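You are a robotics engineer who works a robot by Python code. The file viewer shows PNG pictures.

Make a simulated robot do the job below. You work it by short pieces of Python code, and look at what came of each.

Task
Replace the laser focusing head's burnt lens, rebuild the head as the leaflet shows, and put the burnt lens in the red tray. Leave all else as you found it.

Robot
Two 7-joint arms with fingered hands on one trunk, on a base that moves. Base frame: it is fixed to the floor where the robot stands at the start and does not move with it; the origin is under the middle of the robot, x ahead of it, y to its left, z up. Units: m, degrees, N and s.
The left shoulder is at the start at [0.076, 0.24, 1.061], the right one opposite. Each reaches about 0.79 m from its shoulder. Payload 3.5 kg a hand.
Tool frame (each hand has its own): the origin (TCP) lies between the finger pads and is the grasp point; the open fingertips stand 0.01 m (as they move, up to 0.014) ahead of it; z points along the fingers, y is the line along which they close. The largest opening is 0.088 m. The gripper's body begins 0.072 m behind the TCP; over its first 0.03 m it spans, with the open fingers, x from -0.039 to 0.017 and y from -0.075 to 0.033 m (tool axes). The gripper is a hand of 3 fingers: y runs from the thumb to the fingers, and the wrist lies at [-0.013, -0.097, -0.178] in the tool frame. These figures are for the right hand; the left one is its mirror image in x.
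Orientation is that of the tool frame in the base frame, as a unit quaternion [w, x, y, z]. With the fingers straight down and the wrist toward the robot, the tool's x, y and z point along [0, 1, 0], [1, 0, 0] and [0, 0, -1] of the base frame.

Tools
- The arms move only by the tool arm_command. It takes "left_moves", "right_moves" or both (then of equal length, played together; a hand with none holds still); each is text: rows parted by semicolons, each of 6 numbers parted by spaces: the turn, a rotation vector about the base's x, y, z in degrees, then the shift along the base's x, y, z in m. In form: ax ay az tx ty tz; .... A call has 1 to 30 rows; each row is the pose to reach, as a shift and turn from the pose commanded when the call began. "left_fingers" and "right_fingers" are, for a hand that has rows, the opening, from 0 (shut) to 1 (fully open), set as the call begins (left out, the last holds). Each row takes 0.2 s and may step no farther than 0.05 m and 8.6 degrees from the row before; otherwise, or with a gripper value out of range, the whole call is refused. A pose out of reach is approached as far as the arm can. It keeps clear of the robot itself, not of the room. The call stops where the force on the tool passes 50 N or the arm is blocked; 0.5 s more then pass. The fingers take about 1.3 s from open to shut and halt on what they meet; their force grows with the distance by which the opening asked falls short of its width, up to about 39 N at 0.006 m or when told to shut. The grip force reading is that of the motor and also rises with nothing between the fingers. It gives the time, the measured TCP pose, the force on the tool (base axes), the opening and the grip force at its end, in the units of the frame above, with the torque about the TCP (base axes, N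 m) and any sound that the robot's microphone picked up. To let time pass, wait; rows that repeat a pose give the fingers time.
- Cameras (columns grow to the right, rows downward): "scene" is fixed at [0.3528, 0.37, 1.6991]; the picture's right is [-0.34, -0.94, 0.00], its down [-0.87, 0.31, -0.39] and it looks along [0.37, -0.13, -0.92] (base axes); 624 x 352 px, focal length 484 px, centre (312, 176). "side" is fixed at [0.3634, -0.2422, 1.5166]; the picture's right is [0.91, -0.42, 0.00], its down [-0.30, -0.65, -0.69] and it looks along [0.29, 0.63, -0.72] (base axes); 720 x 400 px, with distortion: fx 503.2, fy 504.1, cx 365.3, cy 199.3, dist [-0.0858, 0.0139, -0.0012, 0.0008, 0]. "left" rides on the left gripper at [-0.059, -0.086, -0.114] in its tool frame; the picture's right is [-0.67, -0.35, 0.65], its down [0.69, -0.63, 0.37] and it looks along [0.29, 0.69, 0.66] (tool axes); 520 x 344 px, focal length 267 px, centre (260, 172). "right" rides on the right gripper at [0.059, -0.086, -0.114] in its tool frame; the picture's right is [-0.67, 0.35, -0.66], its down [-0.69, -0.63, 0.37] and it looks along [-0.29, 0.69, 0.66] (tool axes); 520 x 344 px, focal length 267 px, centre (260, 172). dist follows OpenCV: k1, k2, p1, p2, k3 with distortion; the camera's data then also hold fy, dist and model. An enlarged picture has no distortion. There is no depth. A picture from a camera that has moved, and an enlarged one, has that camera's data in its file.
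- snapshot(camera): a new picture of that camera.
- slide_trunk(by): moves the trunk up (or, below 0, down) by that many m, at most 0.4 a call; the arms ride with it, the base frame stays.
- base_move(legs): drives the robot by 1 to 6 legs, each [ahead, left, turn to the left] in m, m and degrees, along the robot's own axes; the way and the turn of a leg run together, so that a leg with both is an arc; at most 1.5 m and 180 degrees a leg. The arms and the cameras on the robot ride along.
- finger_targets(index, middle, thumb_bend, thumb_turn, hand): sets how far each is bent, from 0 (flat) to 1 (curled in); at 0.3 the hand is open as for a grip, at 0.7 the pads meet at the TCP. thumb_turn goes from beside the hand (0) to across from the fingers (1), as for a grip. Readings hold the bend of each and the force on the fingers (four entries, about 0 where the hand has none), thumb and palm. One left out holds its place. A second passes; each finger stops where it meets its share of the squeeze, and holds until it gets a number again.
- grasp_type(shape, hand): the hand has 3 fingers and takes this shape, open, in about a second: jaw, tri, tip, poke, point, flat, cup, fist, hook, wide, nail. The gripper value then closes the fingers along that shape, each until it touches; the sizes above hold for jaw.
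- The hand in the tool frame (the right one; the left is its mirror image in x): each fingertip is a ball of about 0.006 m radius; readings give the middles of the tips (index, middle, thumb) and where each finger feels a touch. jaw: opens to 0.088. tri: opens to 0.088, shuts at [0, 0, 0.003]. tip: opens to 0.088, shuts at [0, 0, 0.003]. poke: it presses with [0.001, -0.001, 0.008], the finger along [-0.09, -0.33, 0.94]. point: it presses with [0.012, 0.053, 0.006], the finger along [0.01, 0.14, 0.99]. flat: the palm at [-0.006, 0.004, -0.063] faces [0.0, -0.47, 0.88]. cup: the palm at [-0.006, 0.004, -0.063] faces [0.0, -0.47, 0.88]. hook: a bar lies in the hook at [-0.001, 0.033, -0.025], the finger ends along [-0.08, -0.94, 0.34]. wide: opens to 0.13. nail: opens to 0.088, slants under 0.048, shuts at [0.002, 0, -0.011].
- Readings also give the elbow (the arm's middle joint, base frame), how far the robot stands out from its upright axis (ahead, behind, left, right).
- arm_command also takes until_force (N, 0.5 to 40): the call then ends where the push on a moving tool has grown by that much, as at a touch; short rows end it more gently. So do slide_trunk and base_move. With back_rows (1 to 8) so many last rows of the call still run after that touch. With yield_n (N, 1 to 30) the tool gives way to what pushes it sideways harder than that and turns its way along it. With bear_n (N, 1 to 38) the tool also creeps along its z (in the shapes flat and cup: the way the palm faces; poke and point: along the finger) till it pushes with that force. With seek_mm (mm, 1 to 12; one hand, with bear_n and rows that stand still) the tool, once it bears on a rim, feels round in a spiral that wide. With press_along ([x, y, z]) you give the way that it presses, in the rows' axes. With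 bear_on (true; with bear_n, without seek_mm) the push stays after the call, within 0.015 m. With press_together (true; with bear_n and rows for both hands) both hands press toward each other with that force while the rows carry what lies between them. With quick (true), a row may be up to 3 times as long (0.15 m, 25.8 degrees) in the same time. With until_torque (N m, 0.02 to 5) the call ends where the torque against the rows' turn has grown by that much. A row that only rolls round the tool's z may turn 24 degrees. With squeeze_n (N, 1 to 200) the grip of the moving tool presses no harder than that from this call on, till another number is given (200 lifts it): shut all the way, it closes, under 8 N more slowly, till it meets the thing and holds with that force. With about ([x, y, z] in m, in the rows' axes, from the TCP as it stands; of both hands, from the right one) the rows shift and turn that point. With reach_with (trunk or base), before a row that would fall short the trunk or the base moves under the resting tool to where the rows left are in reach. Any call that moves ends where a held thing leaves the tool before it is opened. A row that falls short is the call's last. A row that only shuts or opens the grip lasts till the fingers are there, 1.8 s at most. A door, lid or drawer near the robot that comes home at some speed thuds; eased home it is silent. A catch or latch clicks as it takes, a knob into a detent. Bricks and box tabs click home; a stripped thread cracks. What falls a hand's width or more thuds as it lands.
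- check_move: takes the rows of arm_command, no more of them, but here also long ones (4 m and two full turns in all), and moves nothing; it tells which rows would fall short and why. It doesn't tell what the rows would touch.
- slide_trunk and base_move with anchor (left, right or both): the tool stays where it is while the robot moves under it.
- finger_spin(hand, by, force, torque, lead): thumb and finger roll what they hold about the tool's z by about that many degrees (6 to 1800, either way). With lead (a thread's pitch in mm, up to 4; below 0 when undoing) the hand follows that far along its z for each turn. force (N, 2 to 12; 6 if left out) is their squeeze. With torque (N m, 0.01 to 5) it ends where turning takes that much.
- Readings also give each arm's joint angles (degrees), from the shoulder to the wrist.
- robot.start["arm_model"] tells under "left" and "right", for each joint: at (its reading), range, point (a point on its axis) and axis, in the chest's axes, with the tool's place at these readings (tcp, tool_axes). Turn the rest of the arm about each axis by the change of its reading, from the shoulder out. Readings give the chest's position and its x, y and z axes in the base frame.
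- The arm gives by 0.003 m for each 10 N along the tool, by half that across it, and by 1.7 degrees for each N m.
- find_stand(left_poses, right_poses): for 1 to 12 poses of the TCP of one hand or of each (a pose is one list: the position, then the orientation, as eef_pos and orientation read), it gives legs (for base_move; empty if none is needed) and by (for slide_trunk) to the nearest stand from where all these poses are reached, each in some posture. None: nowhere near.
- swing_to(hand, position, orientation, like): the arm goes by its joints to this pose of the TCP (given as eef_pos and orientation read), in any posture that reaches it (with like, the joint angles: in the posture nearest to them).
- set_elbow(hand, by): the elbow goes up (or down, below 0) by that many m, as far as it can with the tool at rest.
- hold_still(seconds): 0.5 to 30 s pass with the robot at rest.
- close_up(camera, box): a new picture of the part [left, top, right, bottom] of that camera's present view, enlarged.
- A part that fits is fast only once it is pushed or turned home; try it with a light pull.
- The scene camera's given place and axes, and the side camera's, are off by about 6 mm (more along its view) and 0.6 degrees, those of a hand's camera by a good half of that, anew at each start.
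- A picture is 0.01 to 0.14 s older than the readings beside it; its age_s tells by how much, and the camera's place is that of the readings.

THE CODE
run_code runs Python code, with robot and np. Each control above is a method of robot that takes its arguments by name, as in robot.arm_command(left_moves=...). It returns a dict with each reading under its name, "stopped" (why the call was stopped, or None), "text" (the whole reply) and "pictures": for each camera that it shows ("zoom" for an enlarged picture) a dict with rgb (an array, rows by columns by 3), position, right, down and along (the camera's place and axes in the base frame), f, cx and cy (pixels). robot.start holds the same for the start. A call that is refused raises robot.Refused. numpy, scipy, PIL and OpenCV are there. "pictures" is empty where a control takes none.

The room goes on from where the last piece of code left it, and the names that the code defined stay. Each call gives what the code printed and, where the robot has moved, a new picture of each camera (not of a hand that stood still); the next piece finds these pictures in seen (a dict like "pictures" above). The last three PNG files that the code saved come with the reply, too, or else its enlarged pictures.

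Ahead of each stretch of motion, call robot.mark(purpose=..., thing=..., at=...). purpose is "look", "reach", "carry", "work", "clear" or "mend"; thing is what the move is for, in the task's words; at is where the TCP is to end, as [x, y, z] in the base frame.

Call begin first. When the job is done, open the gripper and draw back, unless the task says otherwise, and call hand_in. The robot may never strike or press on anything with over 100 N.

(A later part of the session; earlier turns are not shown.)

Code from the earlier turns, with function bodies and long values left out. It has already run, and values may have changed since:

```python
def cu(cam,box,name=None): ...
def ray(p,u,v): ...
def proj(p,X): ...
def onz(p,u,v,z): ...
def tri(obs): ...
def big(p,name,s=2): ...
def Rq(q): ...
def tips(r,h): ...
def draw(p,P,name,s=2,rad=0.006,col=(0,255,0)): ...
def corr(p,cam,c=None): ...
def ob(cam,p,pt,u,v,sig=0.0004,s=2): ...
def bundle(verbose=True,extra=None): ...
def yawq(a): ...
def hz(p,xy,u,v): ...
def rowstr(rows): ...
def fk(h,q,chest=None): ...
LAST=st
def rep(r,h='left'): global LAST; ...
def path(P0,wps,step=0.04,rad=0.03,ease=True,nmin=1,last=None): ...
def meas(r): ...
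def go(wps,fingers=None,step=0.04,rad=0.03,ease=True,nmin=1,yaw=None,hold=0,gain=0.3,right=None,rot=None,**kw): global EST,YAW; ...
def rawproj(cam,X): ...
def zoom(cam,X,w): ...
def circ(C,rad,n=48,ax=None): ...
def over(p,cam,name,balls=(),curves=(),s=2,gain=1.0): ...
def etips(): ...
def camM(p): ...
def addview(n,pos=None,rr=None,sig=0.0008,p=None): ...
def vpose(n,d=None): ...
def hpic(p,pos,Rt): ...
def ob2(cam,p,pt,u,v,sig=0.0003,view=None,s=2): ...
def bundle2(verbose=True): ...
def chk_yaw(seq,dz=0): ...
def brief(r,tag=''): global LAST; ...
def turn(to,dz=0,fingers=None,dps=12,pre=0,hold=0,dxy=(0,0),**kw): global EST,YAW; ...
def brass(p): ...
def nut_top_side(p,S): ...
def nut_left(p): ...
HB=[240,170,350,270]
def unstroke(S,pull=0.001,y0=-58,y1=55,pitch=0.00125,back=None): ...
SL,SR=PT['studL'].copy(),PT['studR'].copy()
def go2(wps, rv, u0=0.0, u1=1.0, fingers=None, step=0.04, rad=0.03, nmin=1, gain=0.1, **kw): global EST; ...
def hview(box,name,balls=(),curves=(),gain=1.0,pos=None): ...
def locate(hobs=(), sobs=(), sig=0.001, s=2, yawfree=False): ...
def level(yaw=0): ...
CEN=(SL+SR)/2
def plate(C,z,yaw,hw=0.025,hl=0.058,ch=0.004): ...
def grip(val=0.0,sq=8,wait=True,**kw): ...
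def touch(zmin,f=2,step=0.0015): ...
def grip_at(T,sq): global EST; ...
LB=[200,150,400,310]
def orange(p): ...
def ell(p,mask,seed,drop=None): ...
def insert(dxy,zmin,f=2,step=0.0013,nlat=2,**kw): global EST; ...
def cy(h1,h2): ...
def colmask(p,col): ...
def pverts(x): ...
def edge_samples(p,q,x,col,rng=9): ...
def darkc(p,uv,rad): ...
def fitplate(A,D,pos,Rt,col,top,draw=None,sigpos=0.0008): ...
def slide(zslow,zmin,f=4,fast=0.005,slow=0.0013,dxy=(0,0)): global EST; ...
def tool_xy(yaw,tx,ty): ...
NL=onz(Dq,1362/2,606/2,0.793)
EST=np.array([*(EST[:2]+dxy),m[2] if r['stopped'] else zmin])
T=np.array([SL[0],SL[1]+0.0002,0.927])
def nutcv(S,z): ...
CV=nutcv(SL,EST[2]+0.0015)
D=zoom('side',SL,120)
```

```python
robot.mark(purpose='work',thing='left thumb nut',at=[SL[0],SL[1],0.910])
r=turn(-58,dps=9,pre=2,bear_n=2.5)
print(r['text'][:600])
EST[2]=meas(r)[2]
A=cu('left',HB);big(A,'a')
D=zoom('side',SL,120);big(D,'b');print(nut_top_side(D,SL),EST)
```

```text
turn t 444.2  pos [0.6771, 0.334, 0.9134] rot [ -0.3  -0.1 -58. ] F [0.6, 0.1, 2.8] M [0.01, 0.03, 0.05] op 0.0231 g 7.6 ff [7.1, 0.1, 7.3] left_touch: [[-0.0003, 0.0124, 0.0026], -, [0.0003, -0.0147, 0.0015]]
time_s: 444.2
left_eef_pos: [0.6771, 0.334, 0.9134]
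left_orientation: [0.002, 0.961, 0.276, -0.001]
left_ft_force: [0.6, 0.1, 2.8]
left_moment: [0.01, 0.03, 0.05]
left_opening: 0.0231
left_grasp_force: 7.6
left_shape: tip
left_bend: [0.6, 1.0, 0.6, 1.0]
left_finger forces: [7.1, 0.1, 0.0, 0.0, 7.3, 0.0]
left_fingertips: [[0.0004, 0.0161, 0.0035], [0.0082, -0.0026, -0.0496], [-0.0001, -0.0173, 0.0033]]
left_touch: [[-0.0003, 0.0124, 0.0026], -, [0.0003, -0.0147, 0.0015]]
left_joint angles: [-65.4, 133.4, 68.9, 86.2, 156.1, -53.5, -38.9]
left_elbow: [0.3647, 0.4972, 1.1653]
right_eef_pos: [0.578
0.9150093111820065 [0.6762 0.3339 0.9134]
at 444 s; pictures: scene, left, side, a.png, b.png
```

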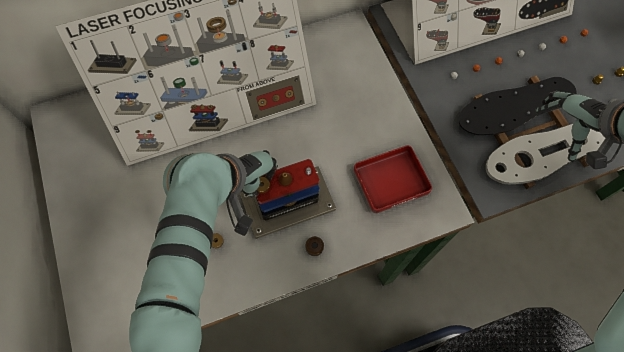

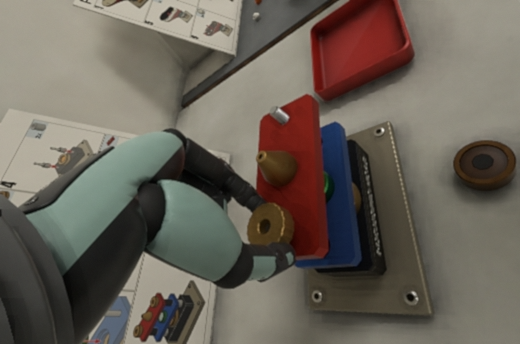

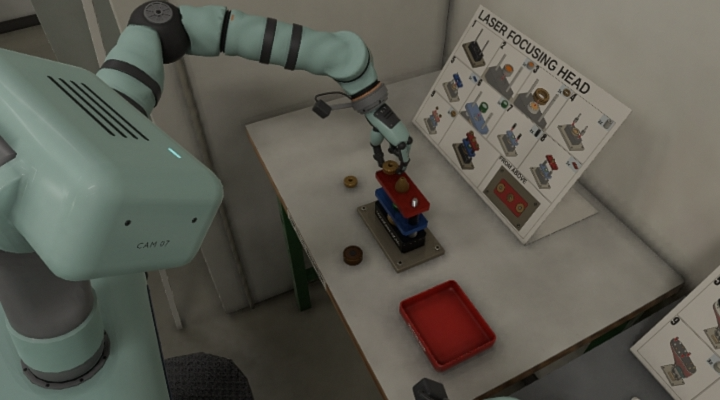

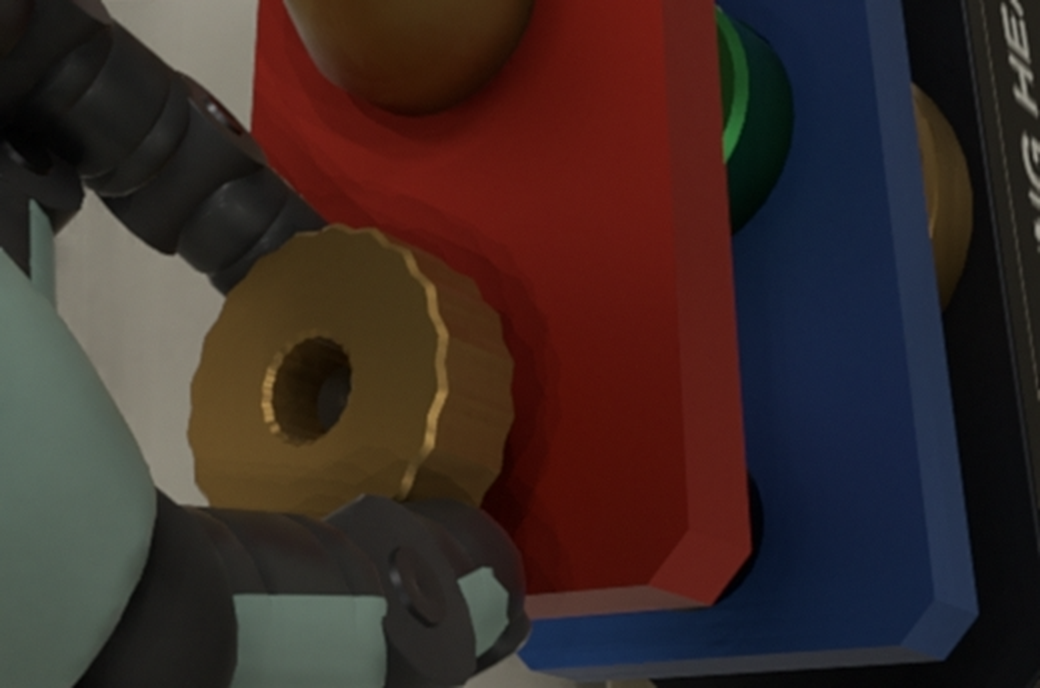

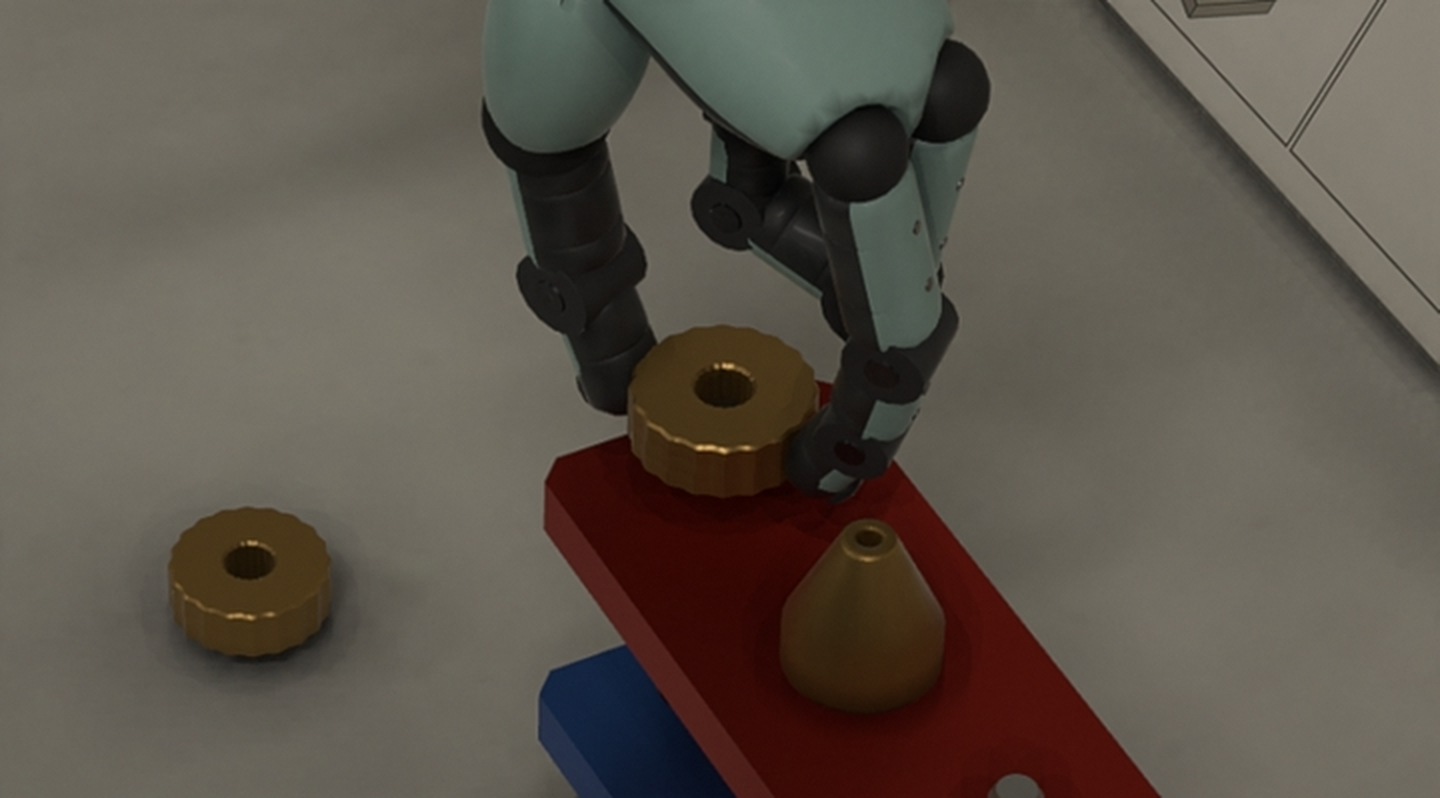

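```python
def stroke(S,y0=55,y1=-58,push=0.0003,back=None,sq=8,pitch=0.00125,**kw):
    r=turn(y0,dz=push if back is None else back,fingers=0.41,dps=16,pre=1)
    r=grip(0,sq)
    r=turn(y1,dz=-push-pitch*(y0-y1)/360,dps=12,**kw)
    D=zoom('side',S,120);z=nut_top_side(D,S)
    print('  == nut top',round(z,5),'TCP z',round(EST[2],4),r['stopped'])
    return D,z,r
EST[2]=0.9130
zs=[0.91501]
for i in range(3):
    D,z,r=stroke(SL,back=0.0008 if i==0 else None);zs.append(z)
    if r['stopped'] or abs(r['left_moment'][2])>0.12 or zs[-2]-z<0.00015: break
print(np.diff(zs)*1000);big(D,'b');big(cu('left',HB),'a')
```

```text
turn t 447.6  pos [0.6766, 0.3323, 0.9135] rot [ 0.  -0.2 55. ] F [0.7, -0.6, 0.2] M [-0.02, 0.0, 0.02] op 0.0354 g 0.0 ff [0.0, 0.1, 0.1] 
grip t 448.9  pos [0.6766, 0.3338, 0.9116] rot [-0.1 -0.1 55. ] F [-0.8, -0.1, 0.2] M [0.03, -0.01, 0.01] op 0.024 g 3.6 ff [7.3, 0.1, 7.1] left_mean force: [0.4, -0.2, -0.13] | left_touch: [[-0.0003, 0.0144, 0.0029], -, [0.0014, -0.0143, 0.0028]]
turn t 451.7  pos [0.6756, 0.3334, 0.9113] rot [ -0.1  -0.1 -58. ] F [-1.5, -0.8, 0.8] M [0.0, -0.01, 0.07] op 0.0234 g 8.4 ff [6.9, 0.0, 7.8] left_touch: [[-0.0006, 0.0143, 0.0033], -, [-0.0012, -0.0132, 0.0016]]
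  == nut top 0.91466 TCP z 0.9131 None
turn t 455.0  pos [0.6755, 0.3329, 0.9128] rot [ 0.  -0.2 55.2] F [-0.2, -0.2, -0.5] M [-0.01, -0.01, -0.03] op 0.0362 g 0.0 ff [0.0, 0.0, 0.0] 
grip t 456.5  pos [0.6758, 0.3326, 0.9126] rot [ 0.1 -0.3 55.2] F [0.9, 0.5, -0.1] M [-0.05, 0.01, -0.02] op 0.0243 g 7.7 ff [7.0, 0.0, 6.5] left_mean force: [0.14, -0.05, -0.07] | left_touch: [[-0.0005, 0.0144, 0.0027], -, [0.0003, -0.0126, 0.0023]]
turn t 459.2  pos [0.6757, 0.3333, 0.9124] rot [  0.2  -0.3 -58.1] F [-1.4, -0.2, 1.0] M [0.04, 0.06, 0.06] op 0.0237 g 8.4 ff [6.7, 0.0, 7.7] left_touch: [[-0.0001, 0.0128, 0.003], -, [-0.0003, -0.014, 0.0029]]
  == nut top 0.91428 TCP z 0.9127 None
turn t 463.1  pos [0.6772, 0.3326, 0.9105] rot [ 0.2  0.  55. ] F [-0.2, -0.5, 0.5] M [0.01, 0.02, 0.04] op 0.0353 g 0.2 ff [0.1, 0.0, 0.0] 
grip t 464.6  pos [0.6773, 0.3328, 0.9105] rot [ 0.2  0.  55. ] F [0.8, -0.1, 0.8] M [-0.02, 0.0, -0.01] op 0.0231 g 5.3 ff [8.0, 0.1, 7.2] left_mean force: [0.24, 0.22, 0.22] | left_touch: [[-0.0004, 0.014, 0.0026], -, [0.0005, -0.0142, 0.0015]]
turn t 467.3  pos [0.6767, 0.333, 0.91] rot [ -0.3  -0.1 -58. ] F [-0.7, -0.2, 1.3] M [0.0, -0.01, 0.05] op 0.0238 g 8.2 ff [7.1, 0.1, 6.7] left_touch: [[-0.0001, 0.0141, 0.0035], -, [-0.0016, -0.0148, 0.0015]]
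  == nut top 0.91391 TCP z 0.9123 None
[-0.3507 -0.3782 -0.369 ]
at 467 s; pictures: scene, side, b.png, a.png
```

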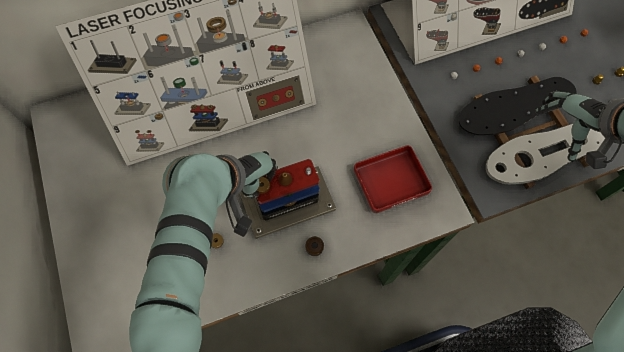

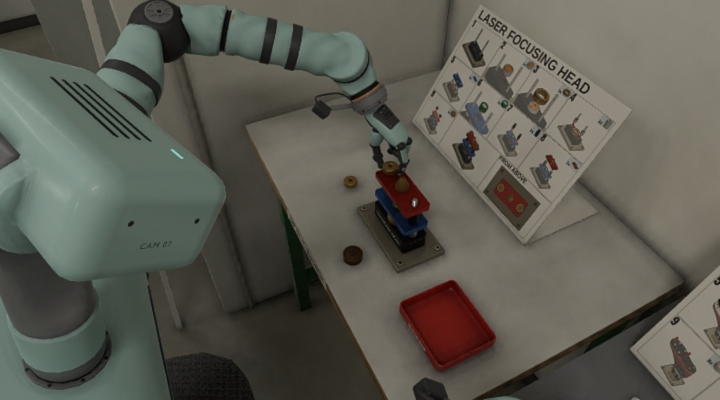

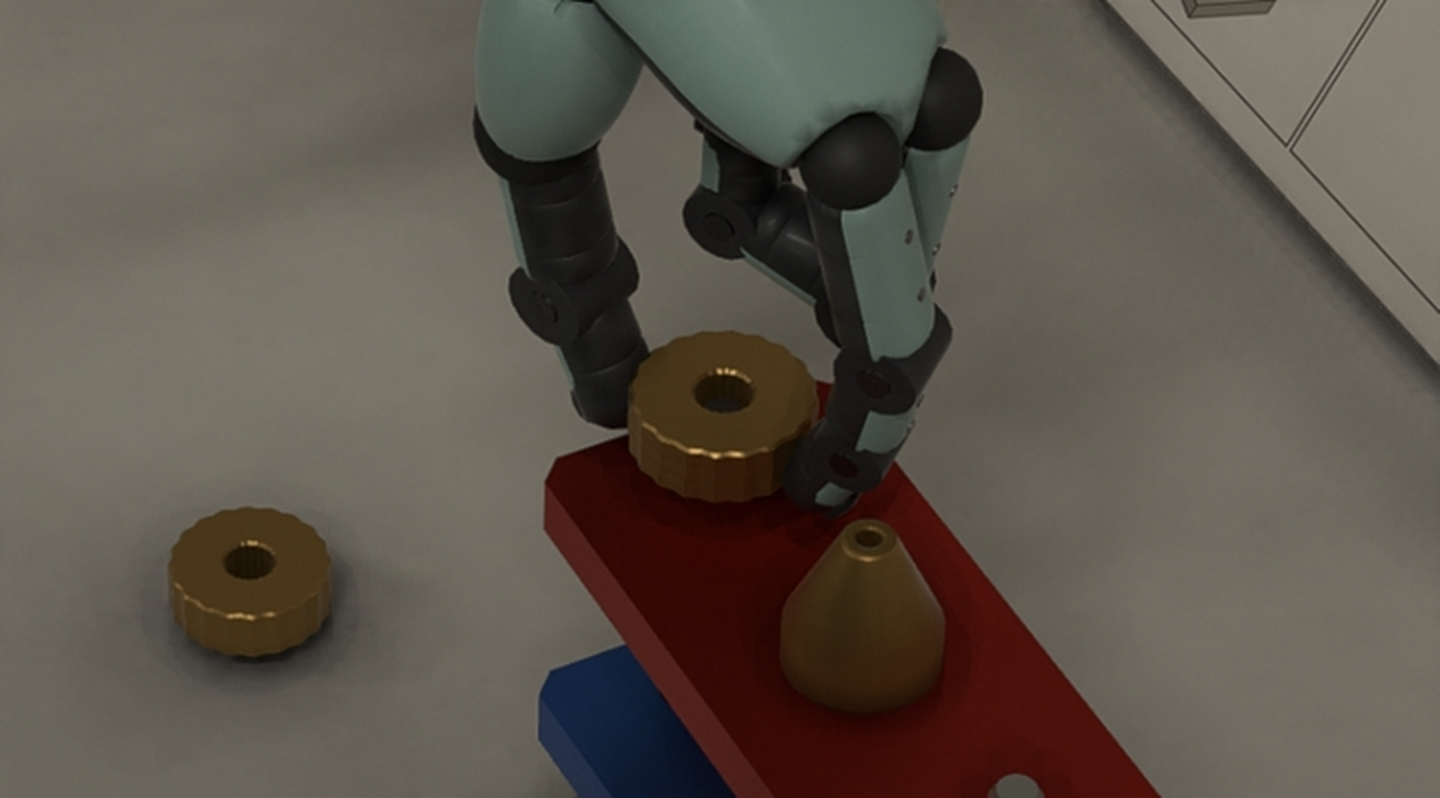

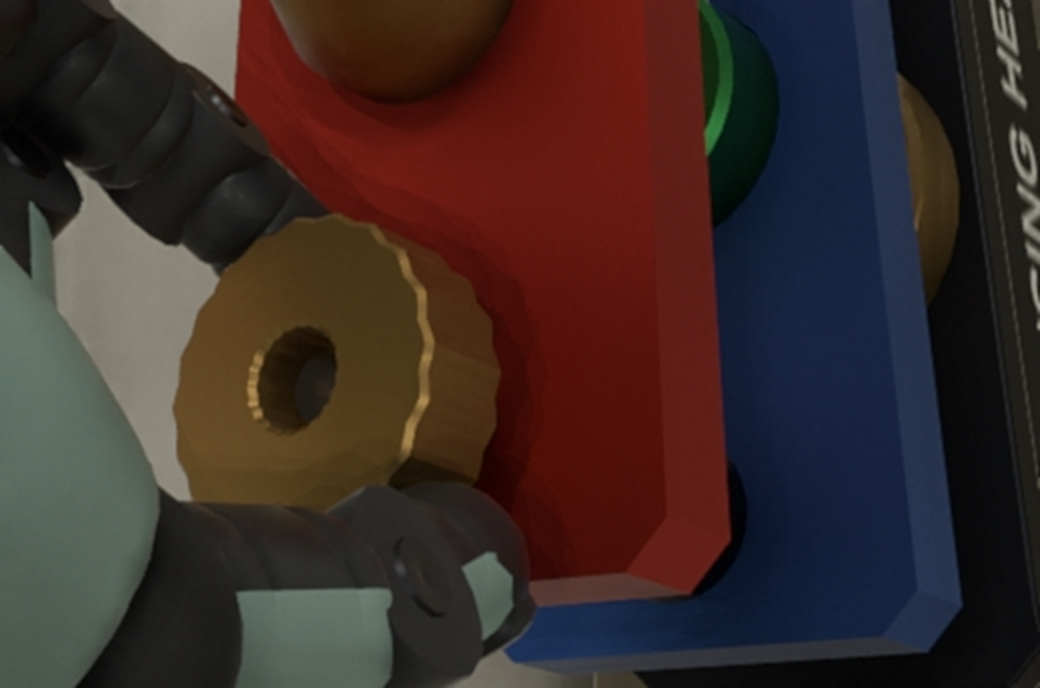

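```python
EST[2]=0.9112
for i in range(6):
    D,z,r=stroke(SL,back=0.0011 if i==0 else 0.00035);zs.append(z)
    if r['stopped'] or abs(r['left_moment'][2])>0.14 or zs[-2]-z<0.0002 or z<0.91185: break
print(np.diff(zs)*1000,z);big(D,'b');big(cu('left',HB),'a')
```

```text
turn t 470.6  pos [0.6754, 0.3339, 0.912] rot [-0.3 -0.1 55. ] F [0.2, -0.4, 0.3] M [0.02, -0.02, 0.0] op 0.0351 g 0.1 ff [0.0, 0.1, 0.1] 
grip t 471.7  pos [0.676, 0.3341, 0.9119] rot [-0.2  0.  54.8] F [0.8, 0.9, -0.9] M [0.02, 0.01, 0.05] op 0.0232 g 8.2 ff [7.1, 0.0, 5.5] left_mean force: [0.15, 0.34, 0.26] | left_touch: [[-0.0004, 0.0137, 0.0022], -, [0.0006, -0.0139, 0.0015]]
turn t 474.3  pos [0.6763, 0.3335, 0.9108] rot [  0.2  -0.5 -57.7] F [1.0, -2.4, -0.3] M [-0.04, -0.03, 0.02] op 0.021 g 7.9 ff [8.6, 0.0, 6.0] left_touch: [[0.0003, 0.0135, 0.0044], -, [-0.0017, -0.0135, 0.0022]]
  == nut top 0.91354 TCP z 0.9116 None
turn t 477.6  pos [0.6762, 0.3337, 0.9112] rot [-0.2  0.  55. ] F [-0.1, 0.7, 0.6] M [0.01, -0.02, 0.01] op 0.0358 g 0.0 ff [0.0, 0.0, 0.0] 
grip t 479.1  pos [0.6754, 0.3332, 0.9111] rot [-0.3  0.1 54.7] F [-0.9, 0.5, -0.5] M [0.04, 0.02, 0.04] op 0.024 g 8.1 ff [6.8, 0.0, 6.4] left_mean force: [0.29, 0.36, 0.14] | left_touch: [[-0.0007, 0.0132, 0.0025], -, [-0.0003, -0.0146, 0.0018]]
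turn t 481.7  pos [0.6773, 0.3321, 0.9119] rot [ -0.2   0.  -58. ] F [0.4, 0.6, 0.1] M [-0.01, -0.01, 0.05] op 0.0245 g 8.5 ff [7.9, 0.1, 6.5] left_touch: [[-0.0015, 0.0133, 0.0022], -, [0.0002, -0.0146, 0.0017]]
  == nut top 0.91314 TCP z 0.9113 None
turn t 485.1  pos [0.6775, 0.3321, 0.9115] rot [-0.1  0.3 55.1] F [-0.6, 0.5, 1.2] M [-0.03, -0.01, -0.01] op 0.0358 g 0.0 ff [0.0, 0.0, 0.0] 
grip t 486.6  pos [0.677, 0.3354, 0.9109] rot [ 0.   0.2 55. ] F [1.4, -1.2, 0.7] M [0.0, -0.02, 0.0] op 0.0231 g 3.6 ff [7.5, 0.0, 7.2] left_mean force: [0.4, -0.1, 0.14] | left_touch: [[0.0011, 0.013, 0.0029], -, [0.0, -0.0147, 0.0022]]
turn t 489.3  pos [0.6767, 0.3353, 0.9108] rot [  0.   -0.3 -57.8] F [0.7, -0.9, -0.1] M [-0.06, -0.01, 0.04] op 0.024 g 8.3 ff [7.8, 0.0, 6.9] left_touch: [[-0.0002, 0.013, 0.0034], -, [-0.0014, -0.0141, 0.0019]]
  == nut top 0.91282 TCP z 0.9109 None
turn t 492.6  pos [0.6766, 0.3351, 0.9113] rot [-0.3  0.3 55.1] F [0.1, 0.6, 0.0] M [0.02, 0.01, 0.0] op 0.0351 g 0.2 ff [0.0, 0.0, 0.0] 
grip t 493.9  pos [0.6769, 0.3355, 0.9109] rot [-0.2  0.  55. ] F [-0.3, 1.2, -0.1] M [0.03, 0.0, 0.06] op 0.0226 g 7.8 ff [7.3, 0.0, 6.3] left_mean force: [0.19, 0.87, -0.29] | left_touch: [[-0.0006, 0.0132, 0.003], -, [-0.0003, -0.0142, 0.0021]]
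turn t 496.5  pos [0.677, 0.3353, 0.9104] rot [  0.3  -0.5 -57.8] F [-0.9, -2.0, 0.0] M [0.0, 0.0, 0.05] op 0.0219 g 7.9 ff [8.4, 0.0, 7.3] left_touch: [[-0.0016, 0.0132, 0.0024], -, [-0.0003, -0.0144, 0.0028]]
  == nut top 0.91241 TCP z 0.9106 None
turn t 499.8  pos [0.6757, 0.3329, 0.9098] rot [-0.1  0.1 55.1] F [0.2, 0.1, 0.1] M [0.0, -0.01, 0.0] op 0.0359 g 0.1 ff [0.1, 0.1, 0.0] 
grip t 501.1  pos [0.6761, 0.3331, 0.9094] rot [ 0.   0.  55.1] F [-0.1, 0.3, -1.3] M [0.04, 0.0, 0.02] op 0.024 g 7.8 ff [6.7, 0.0, 6.3] left_mean force: [-0.08, 0.33, -0.14] | left_touch: [[-0.0013, 0.0143, 0.0024], -, [-0.0002, -0.0139, 0.0012]]
turn t 503.8  pos [0.6753, 0.3342, 0.9082] rot [ -0.2  -0.3 -58.2] F [0.1, -0.8, 0.0] M [0.01, -0.01, 0.03] op 0.0245 g 8.0 ff [7.3, 0.1, 6.5] left_touch: [[0.0008, 0.014, 0.0029], -, [0.001, -0.0143, 0.0024]]
  == nut top 0.91202 TCP z 0.9102 None
turn t 507.1  pos [0.6757, 0.334, 0.9085] rot [ 0.   0.2 55.2] F [-0.2, 0.5, 0.5] M [0.01, 0.02, 0.02] op 0.035 g 0.1 ff [0.0, 0.1, 0.0] 
grip t 509.0  pos [0.6754, 0.334, 0.9086] rot [-0.1 -0.1 55. ] F [2.0, 0.3, 1.2] M [0.0, -0.02, 0.02] op 0.0254 g 8.2 ff [7.4, 0.0, 5.4] left_mean force: [0.77, 0.61, 0.0] | left_touch: [[-0.0002, 0.0138, 0.0026], -, [0.0005, -0.0132, 0.0019]]
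turn t 511.5  pos [0.676, 0.3325, 0.9101] rot [  0.1  -0.4 -57.8] F [-1.3, -2.0, 0.3] M [0.01, 0.01, 0.04] op 0.0245 g 8.0 ff [7.1, 0.1, 5.9] left_touch: [[0.0002, 0.0131, 0.0033], -, [-0.0013, -0.0143, 0.0012]]
  == nut top 0.91171 TCP z 0.9099 None
[-0.3507 -0.3782 -0.369  -0.3745 -0.3979 -0.3229 -0.4079 -0.385  -0.318 ] 0.9117057780985774
at 512 s; pictures: scene, side, b.png, a.png
```

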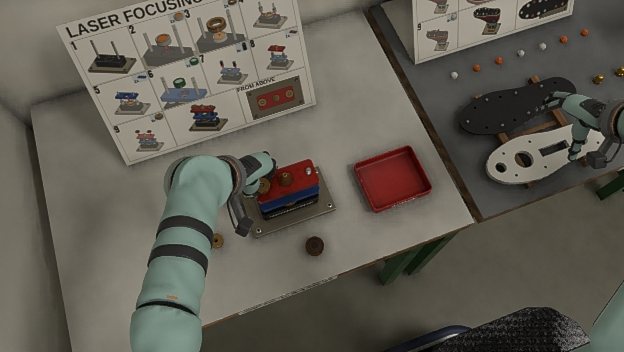

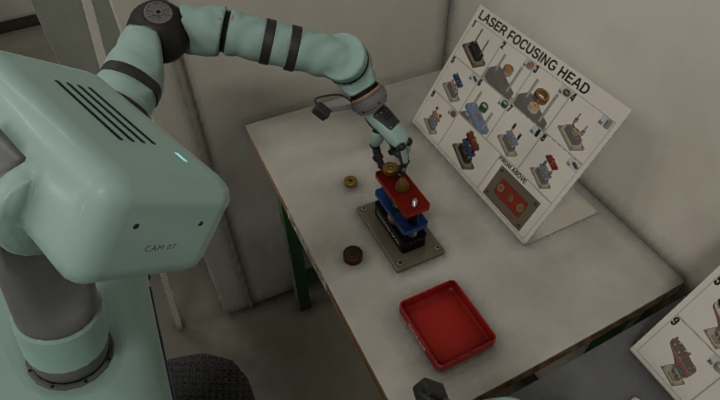

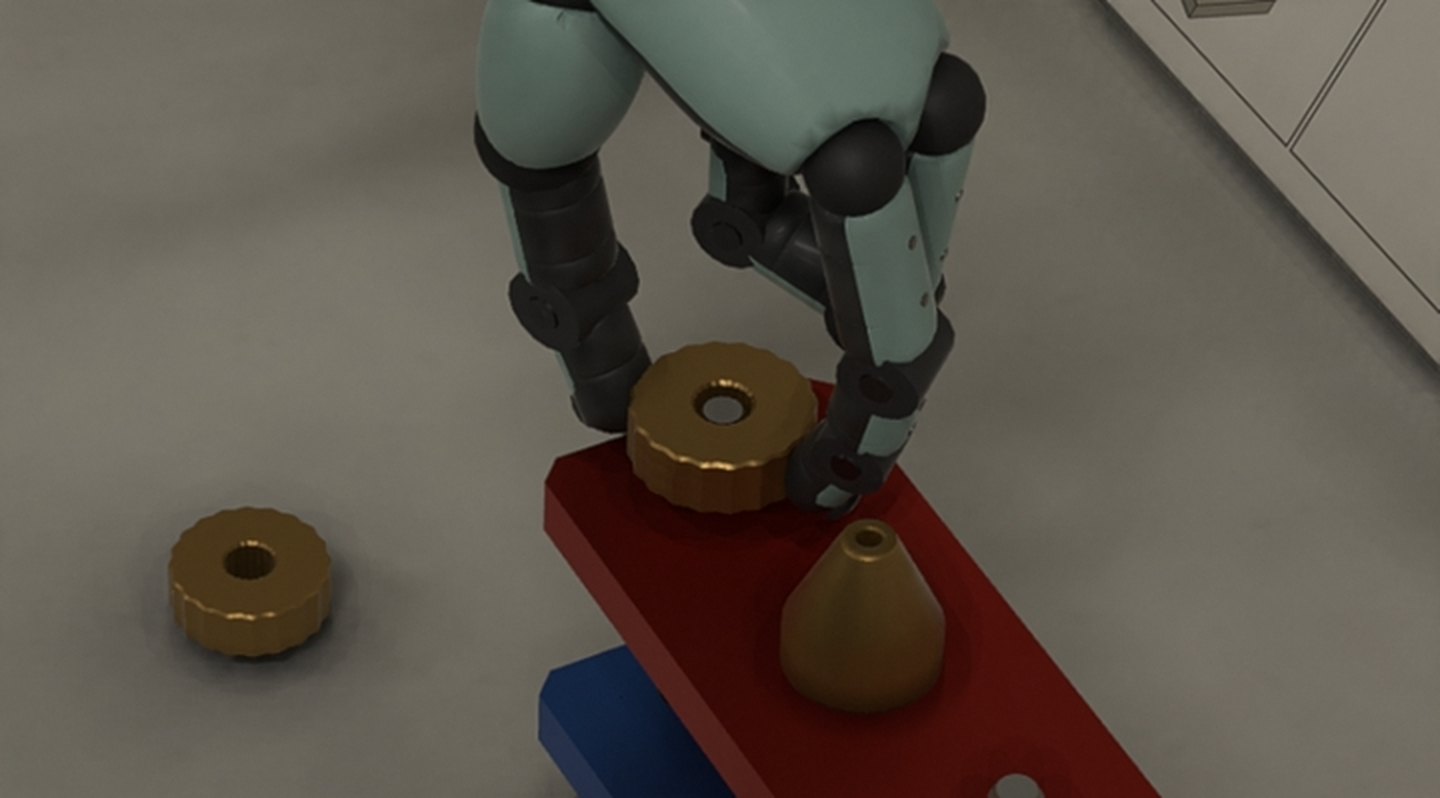

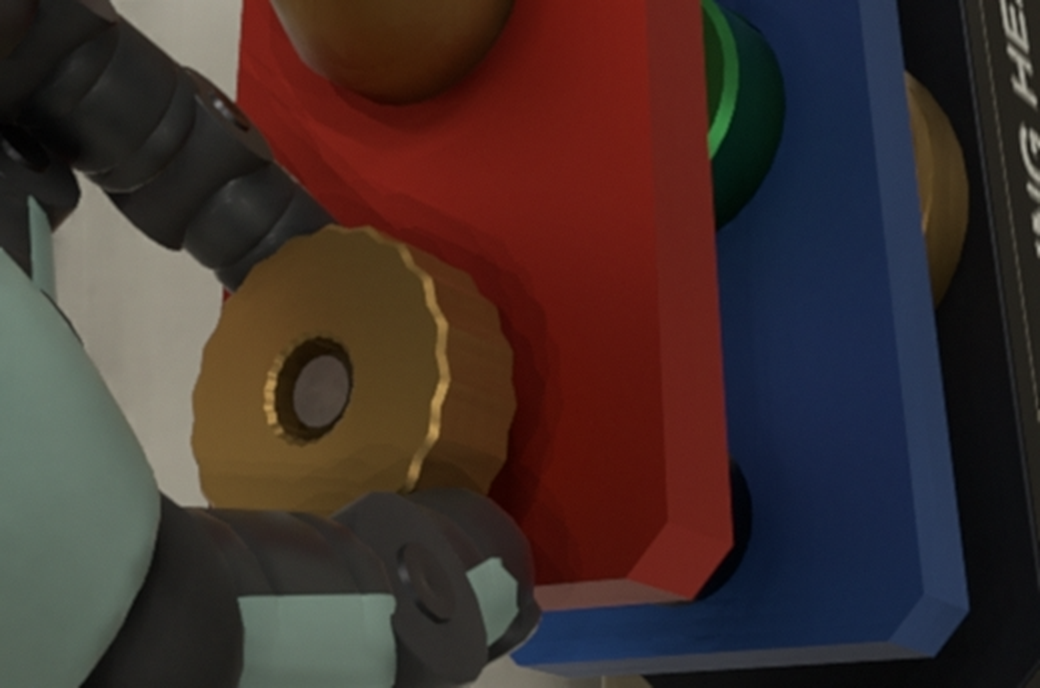

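```python
r=turn(55,dz=0.0002,fingers=0.41,dps=16,pre=1)
r=grip(0,16)
r=turn(-58,dz=-0.0003,dps=5,until_torque=0.22)
print(r['stopped'])
def curyaw():
    v=Rq(LAST['left_orientation']).apply([0,1,0]);return float(np.degrees(np.arctan2(v[1],v[0])))
print(curyaw())
big(cu('left',HB),'a');D=zoom('side',SL,120);big(D,'b');print(nut_top_side(D,SL))
```

```text
turn t 514.8  pos [0.676, 0.3325, 0.9103] rot [ 0.   0.2 55. ] F [0.2, -0.2, 0.4] M [0.03, -0.03, -0.01] op 0.0356 g 0.0 ff [0.0, 0.0, 0.0] 
grip t 515.9  pos [0.6761, 0.3327, 0.9098] rot [ 0.   0.2 55. ] F [2.0, 0.9, 0.7] M [0.02, -0.03, 0.01] op 0.0212 g 16.0 ff [11.5, 0.0, 9.5] left_mean force: [0.53, 0.5, -0.12] | left_touch: [[0.0005, 0.0121, 0.004], -, [-0.0007, -0.0142, 0.002]]
turn t 521.2  pos [0.6757, 0.3326, 0.9097] rot [ -0.3  -0.2 -57.8] F [3.2, 0.2, -0.3] M [-0.01, 0.01, 0.16] op 0.0198 g 15.6 ff [18.0, 0.1, 15.5] left_touch: [[-0.0002, 0.0142, 0.0031], -, [-0.001, -0.0144, 0.0015]]
None
-57.841120385615504
0.9113300788836588
at 521 s; pictures: scene, left, side, a.png, b.png
```

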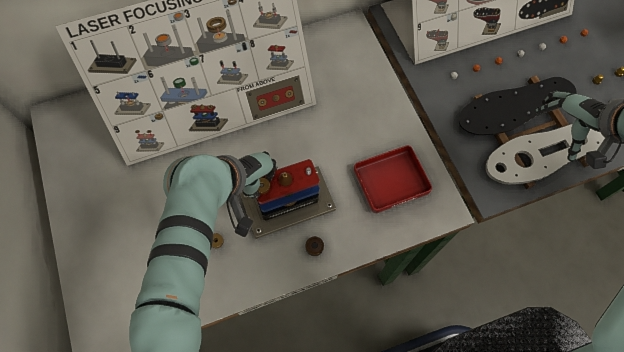

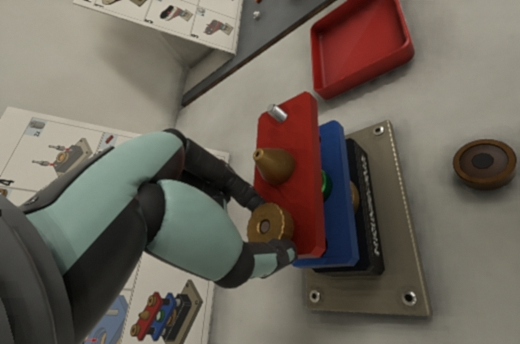

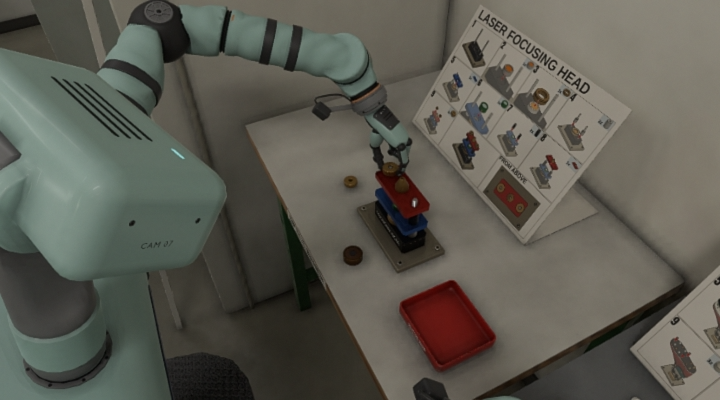

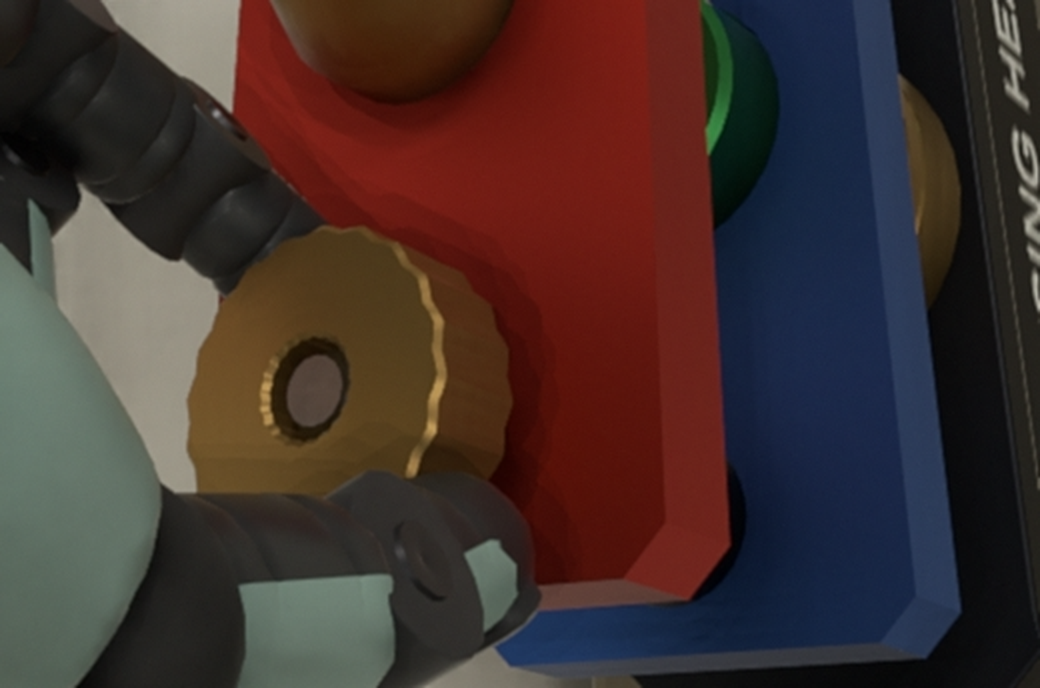

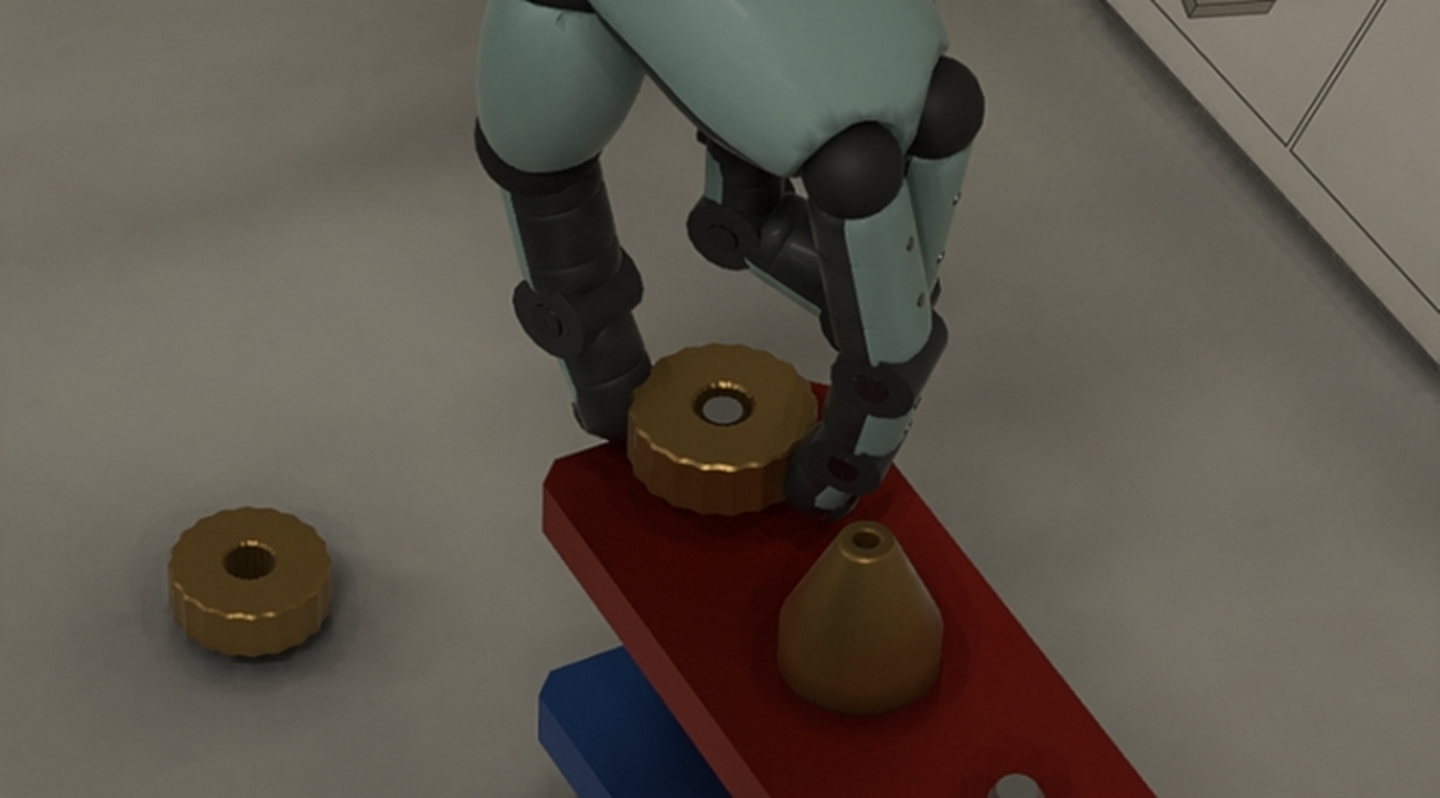

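```python
r=turn(10,dz=0.0001,fingers=0.41,dps=16,pre=1)
D0=zoom('side',SL,120);print('free',nut_top_side(D0,SL))
r=grip(0,16)
r=turn(-45,dz=-0.0001,dps=4,until_torque=0.24)
print(r['stopped'],curyaw())
big(cu('left',HB),'a');D=zoom('side',SL,120);big(D,'b');print(nut_top_side(D,SL))
```

```text
turn t 524.1  pos [0.6771, 0.3329, 0.9095] rot [0.  0.  9.7] F [-0.7, 0.1, -0.2] M [-0.01, 0.0, -0.05] op 0.0354 g 0.0 ff [0.0, 0.1, 0.0] 
free 0.9113889458503801
grip t 525.6  pos [0.6753, 0.3341, 0.9087] rot [0.  0.  9.7] F [1.6, 1.8, 0.1] M [0.04, -0.01, 0.08] op 0.0214 g 15.6 ff [16.1, 0.0, 14.3] left_mean force: [0.93, 0.33, -0.08] | left_touch: [[-0.0011, 0.0137, 0.0032], -, [-0.001, -0.0141, 0.0012]]
turn t 529.3  pos [0.6746, 0.3309, 0.9099] rot [ -0.2  -0.2 -44.8] F [-8.1, -11.4, -0.1] M [-0.06, -0.02, 0.19] op 0.0193 g 16.2 ff [13.7, 0.0, 19.6] left_touch: [[-0.0012, 0.0115, 0.003], -, [-0.0035, -0.0124, 0.0023]]
None -44.82182957641482
0.9112851399045196
at 529 s; pictures: scene, left, side, a.png, b.png
```

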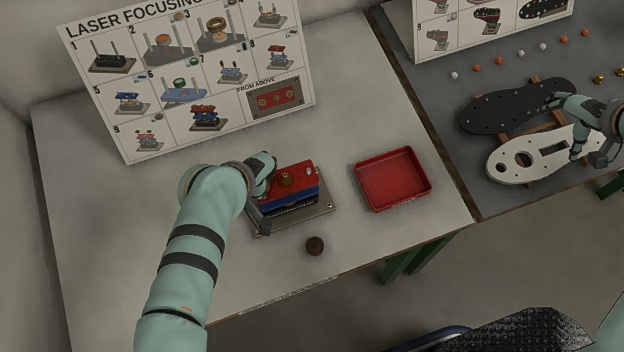

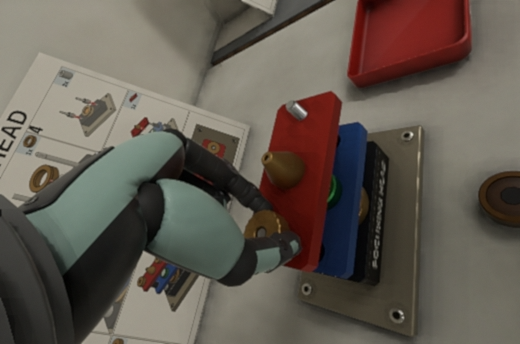

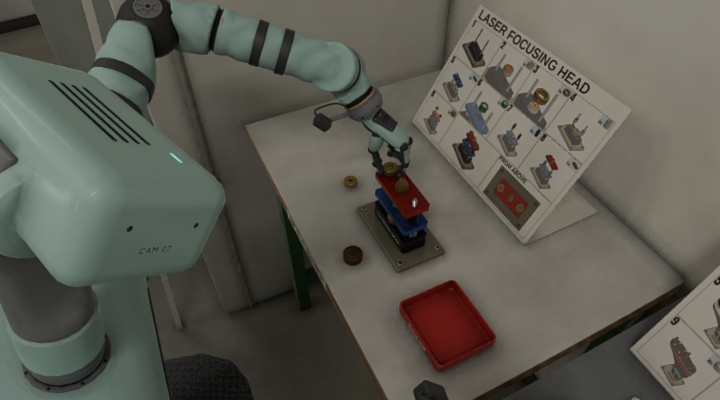

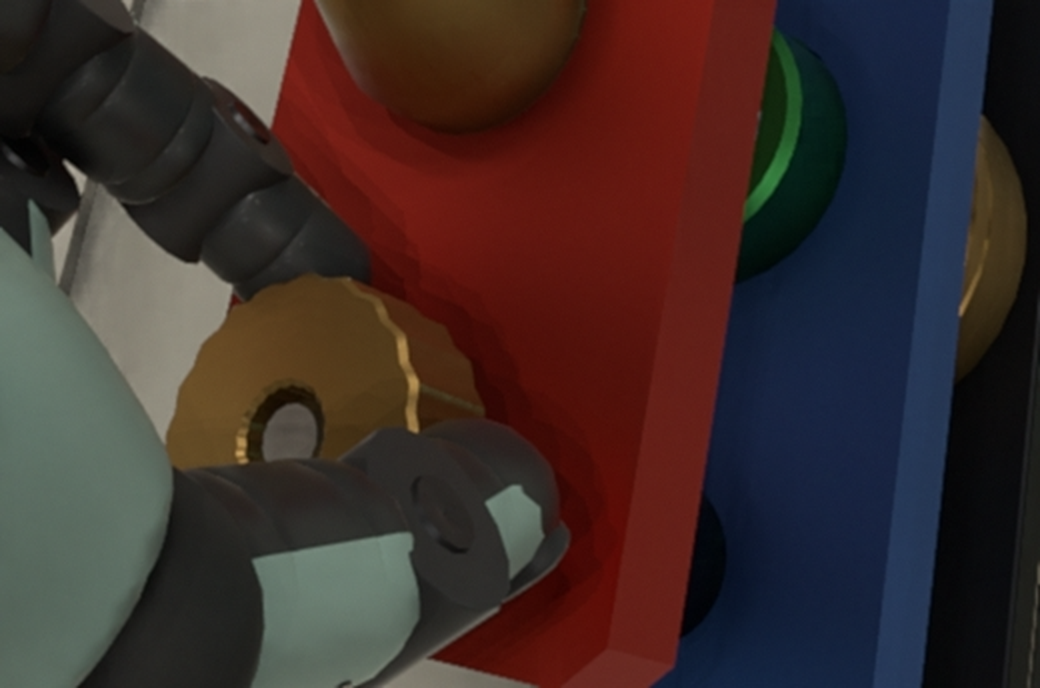

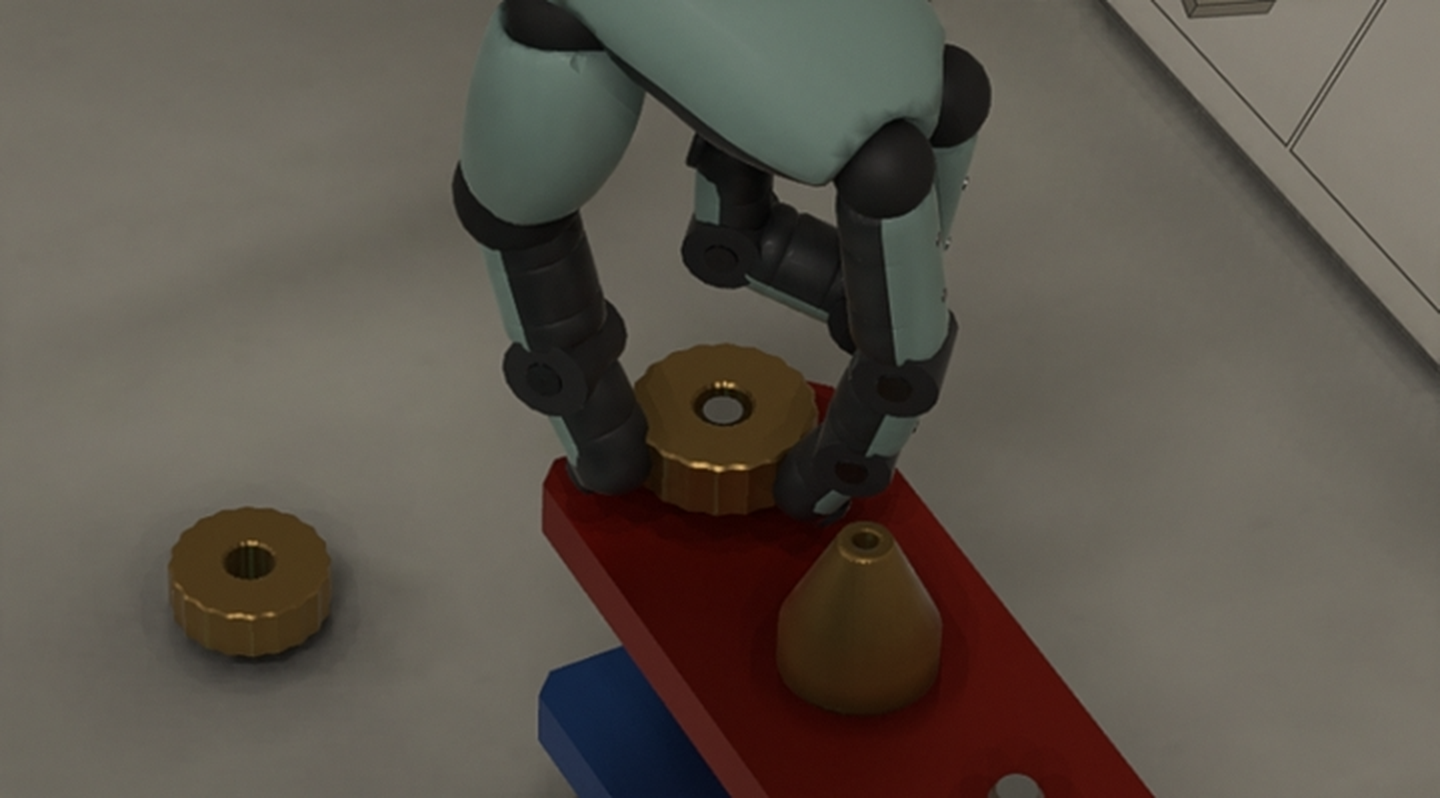

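```python
robot.mark(purpose='clear',thing='left thumb nut',at=[SL[0],SL[1],0.94])
r=grip(0.44,8)
D0=zoom('side',SL,120);print('free',nut_top_side(D0,SL))
EST=np.array([0.6762,0.3337,0.9097])
T=np.array([0.6455,0.4479,0.815])
robot.mark(purpose='reach',thing='right thumb nut',at=[T[0],T[1],0.7922])
r=go2([[0.6762,0.3337,0.95],[0.648,0.44,0.93],T],level(0),u0=0.15,u1=0.8,step=0.035,rad=0.022);YAW=0
CV=[circ([T[0],T[1],0.793],0.0143),circ([T[0],T[1],0.793],0.0045)]
q,A=hview(LB,'a',curves=CV,gain=1.2)
D=zoom('side',[CEN[0],CEN[1]+0.03,0.87],150);big(D,'b')
```

```text
grip t 531.4  pos [0.6743, 0.331, 0.9083] rot [ -0.2  -0.2 -44.8] F [-0.7, -0.4, 0.8] M [-0.04, 0.01, -0.02] op 0.0392 g 0.0 ff [0.0, 0.0, 0.0] left_mean force: [-4.25, -3.81, -0.12]
free 0.9114161127770861
t 534.3 stop: None pos [0.645, 0.447, 0.8154] rot [ 0.1  0.4 -0.4] F [-0.1, -0.2, 0.5] M [-0.03, -0.01, -0.01] open 0.039 grip 0.2 ff [0.0, 0.0, 0.0, 0.1, 0.1, 0.1]
   tips [[0.0004, 0.0249, 0.0027], [0.0076, -0.0031, -0.0395], [-0.0002, -0.0266, 0.0018]] elbow [0.33, 0.516, 1.175]
   >> left joints allow a turn about the tool's z of: [0.0, -90.0]
   target [0.6455 0.4479 0.815 ] meas-target mm [-0.5 -0.9  0.4] EST [0.6454 0.4478 0.815 ]
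at 534 s; pictures: scene, left, side, a.png, b.png
```

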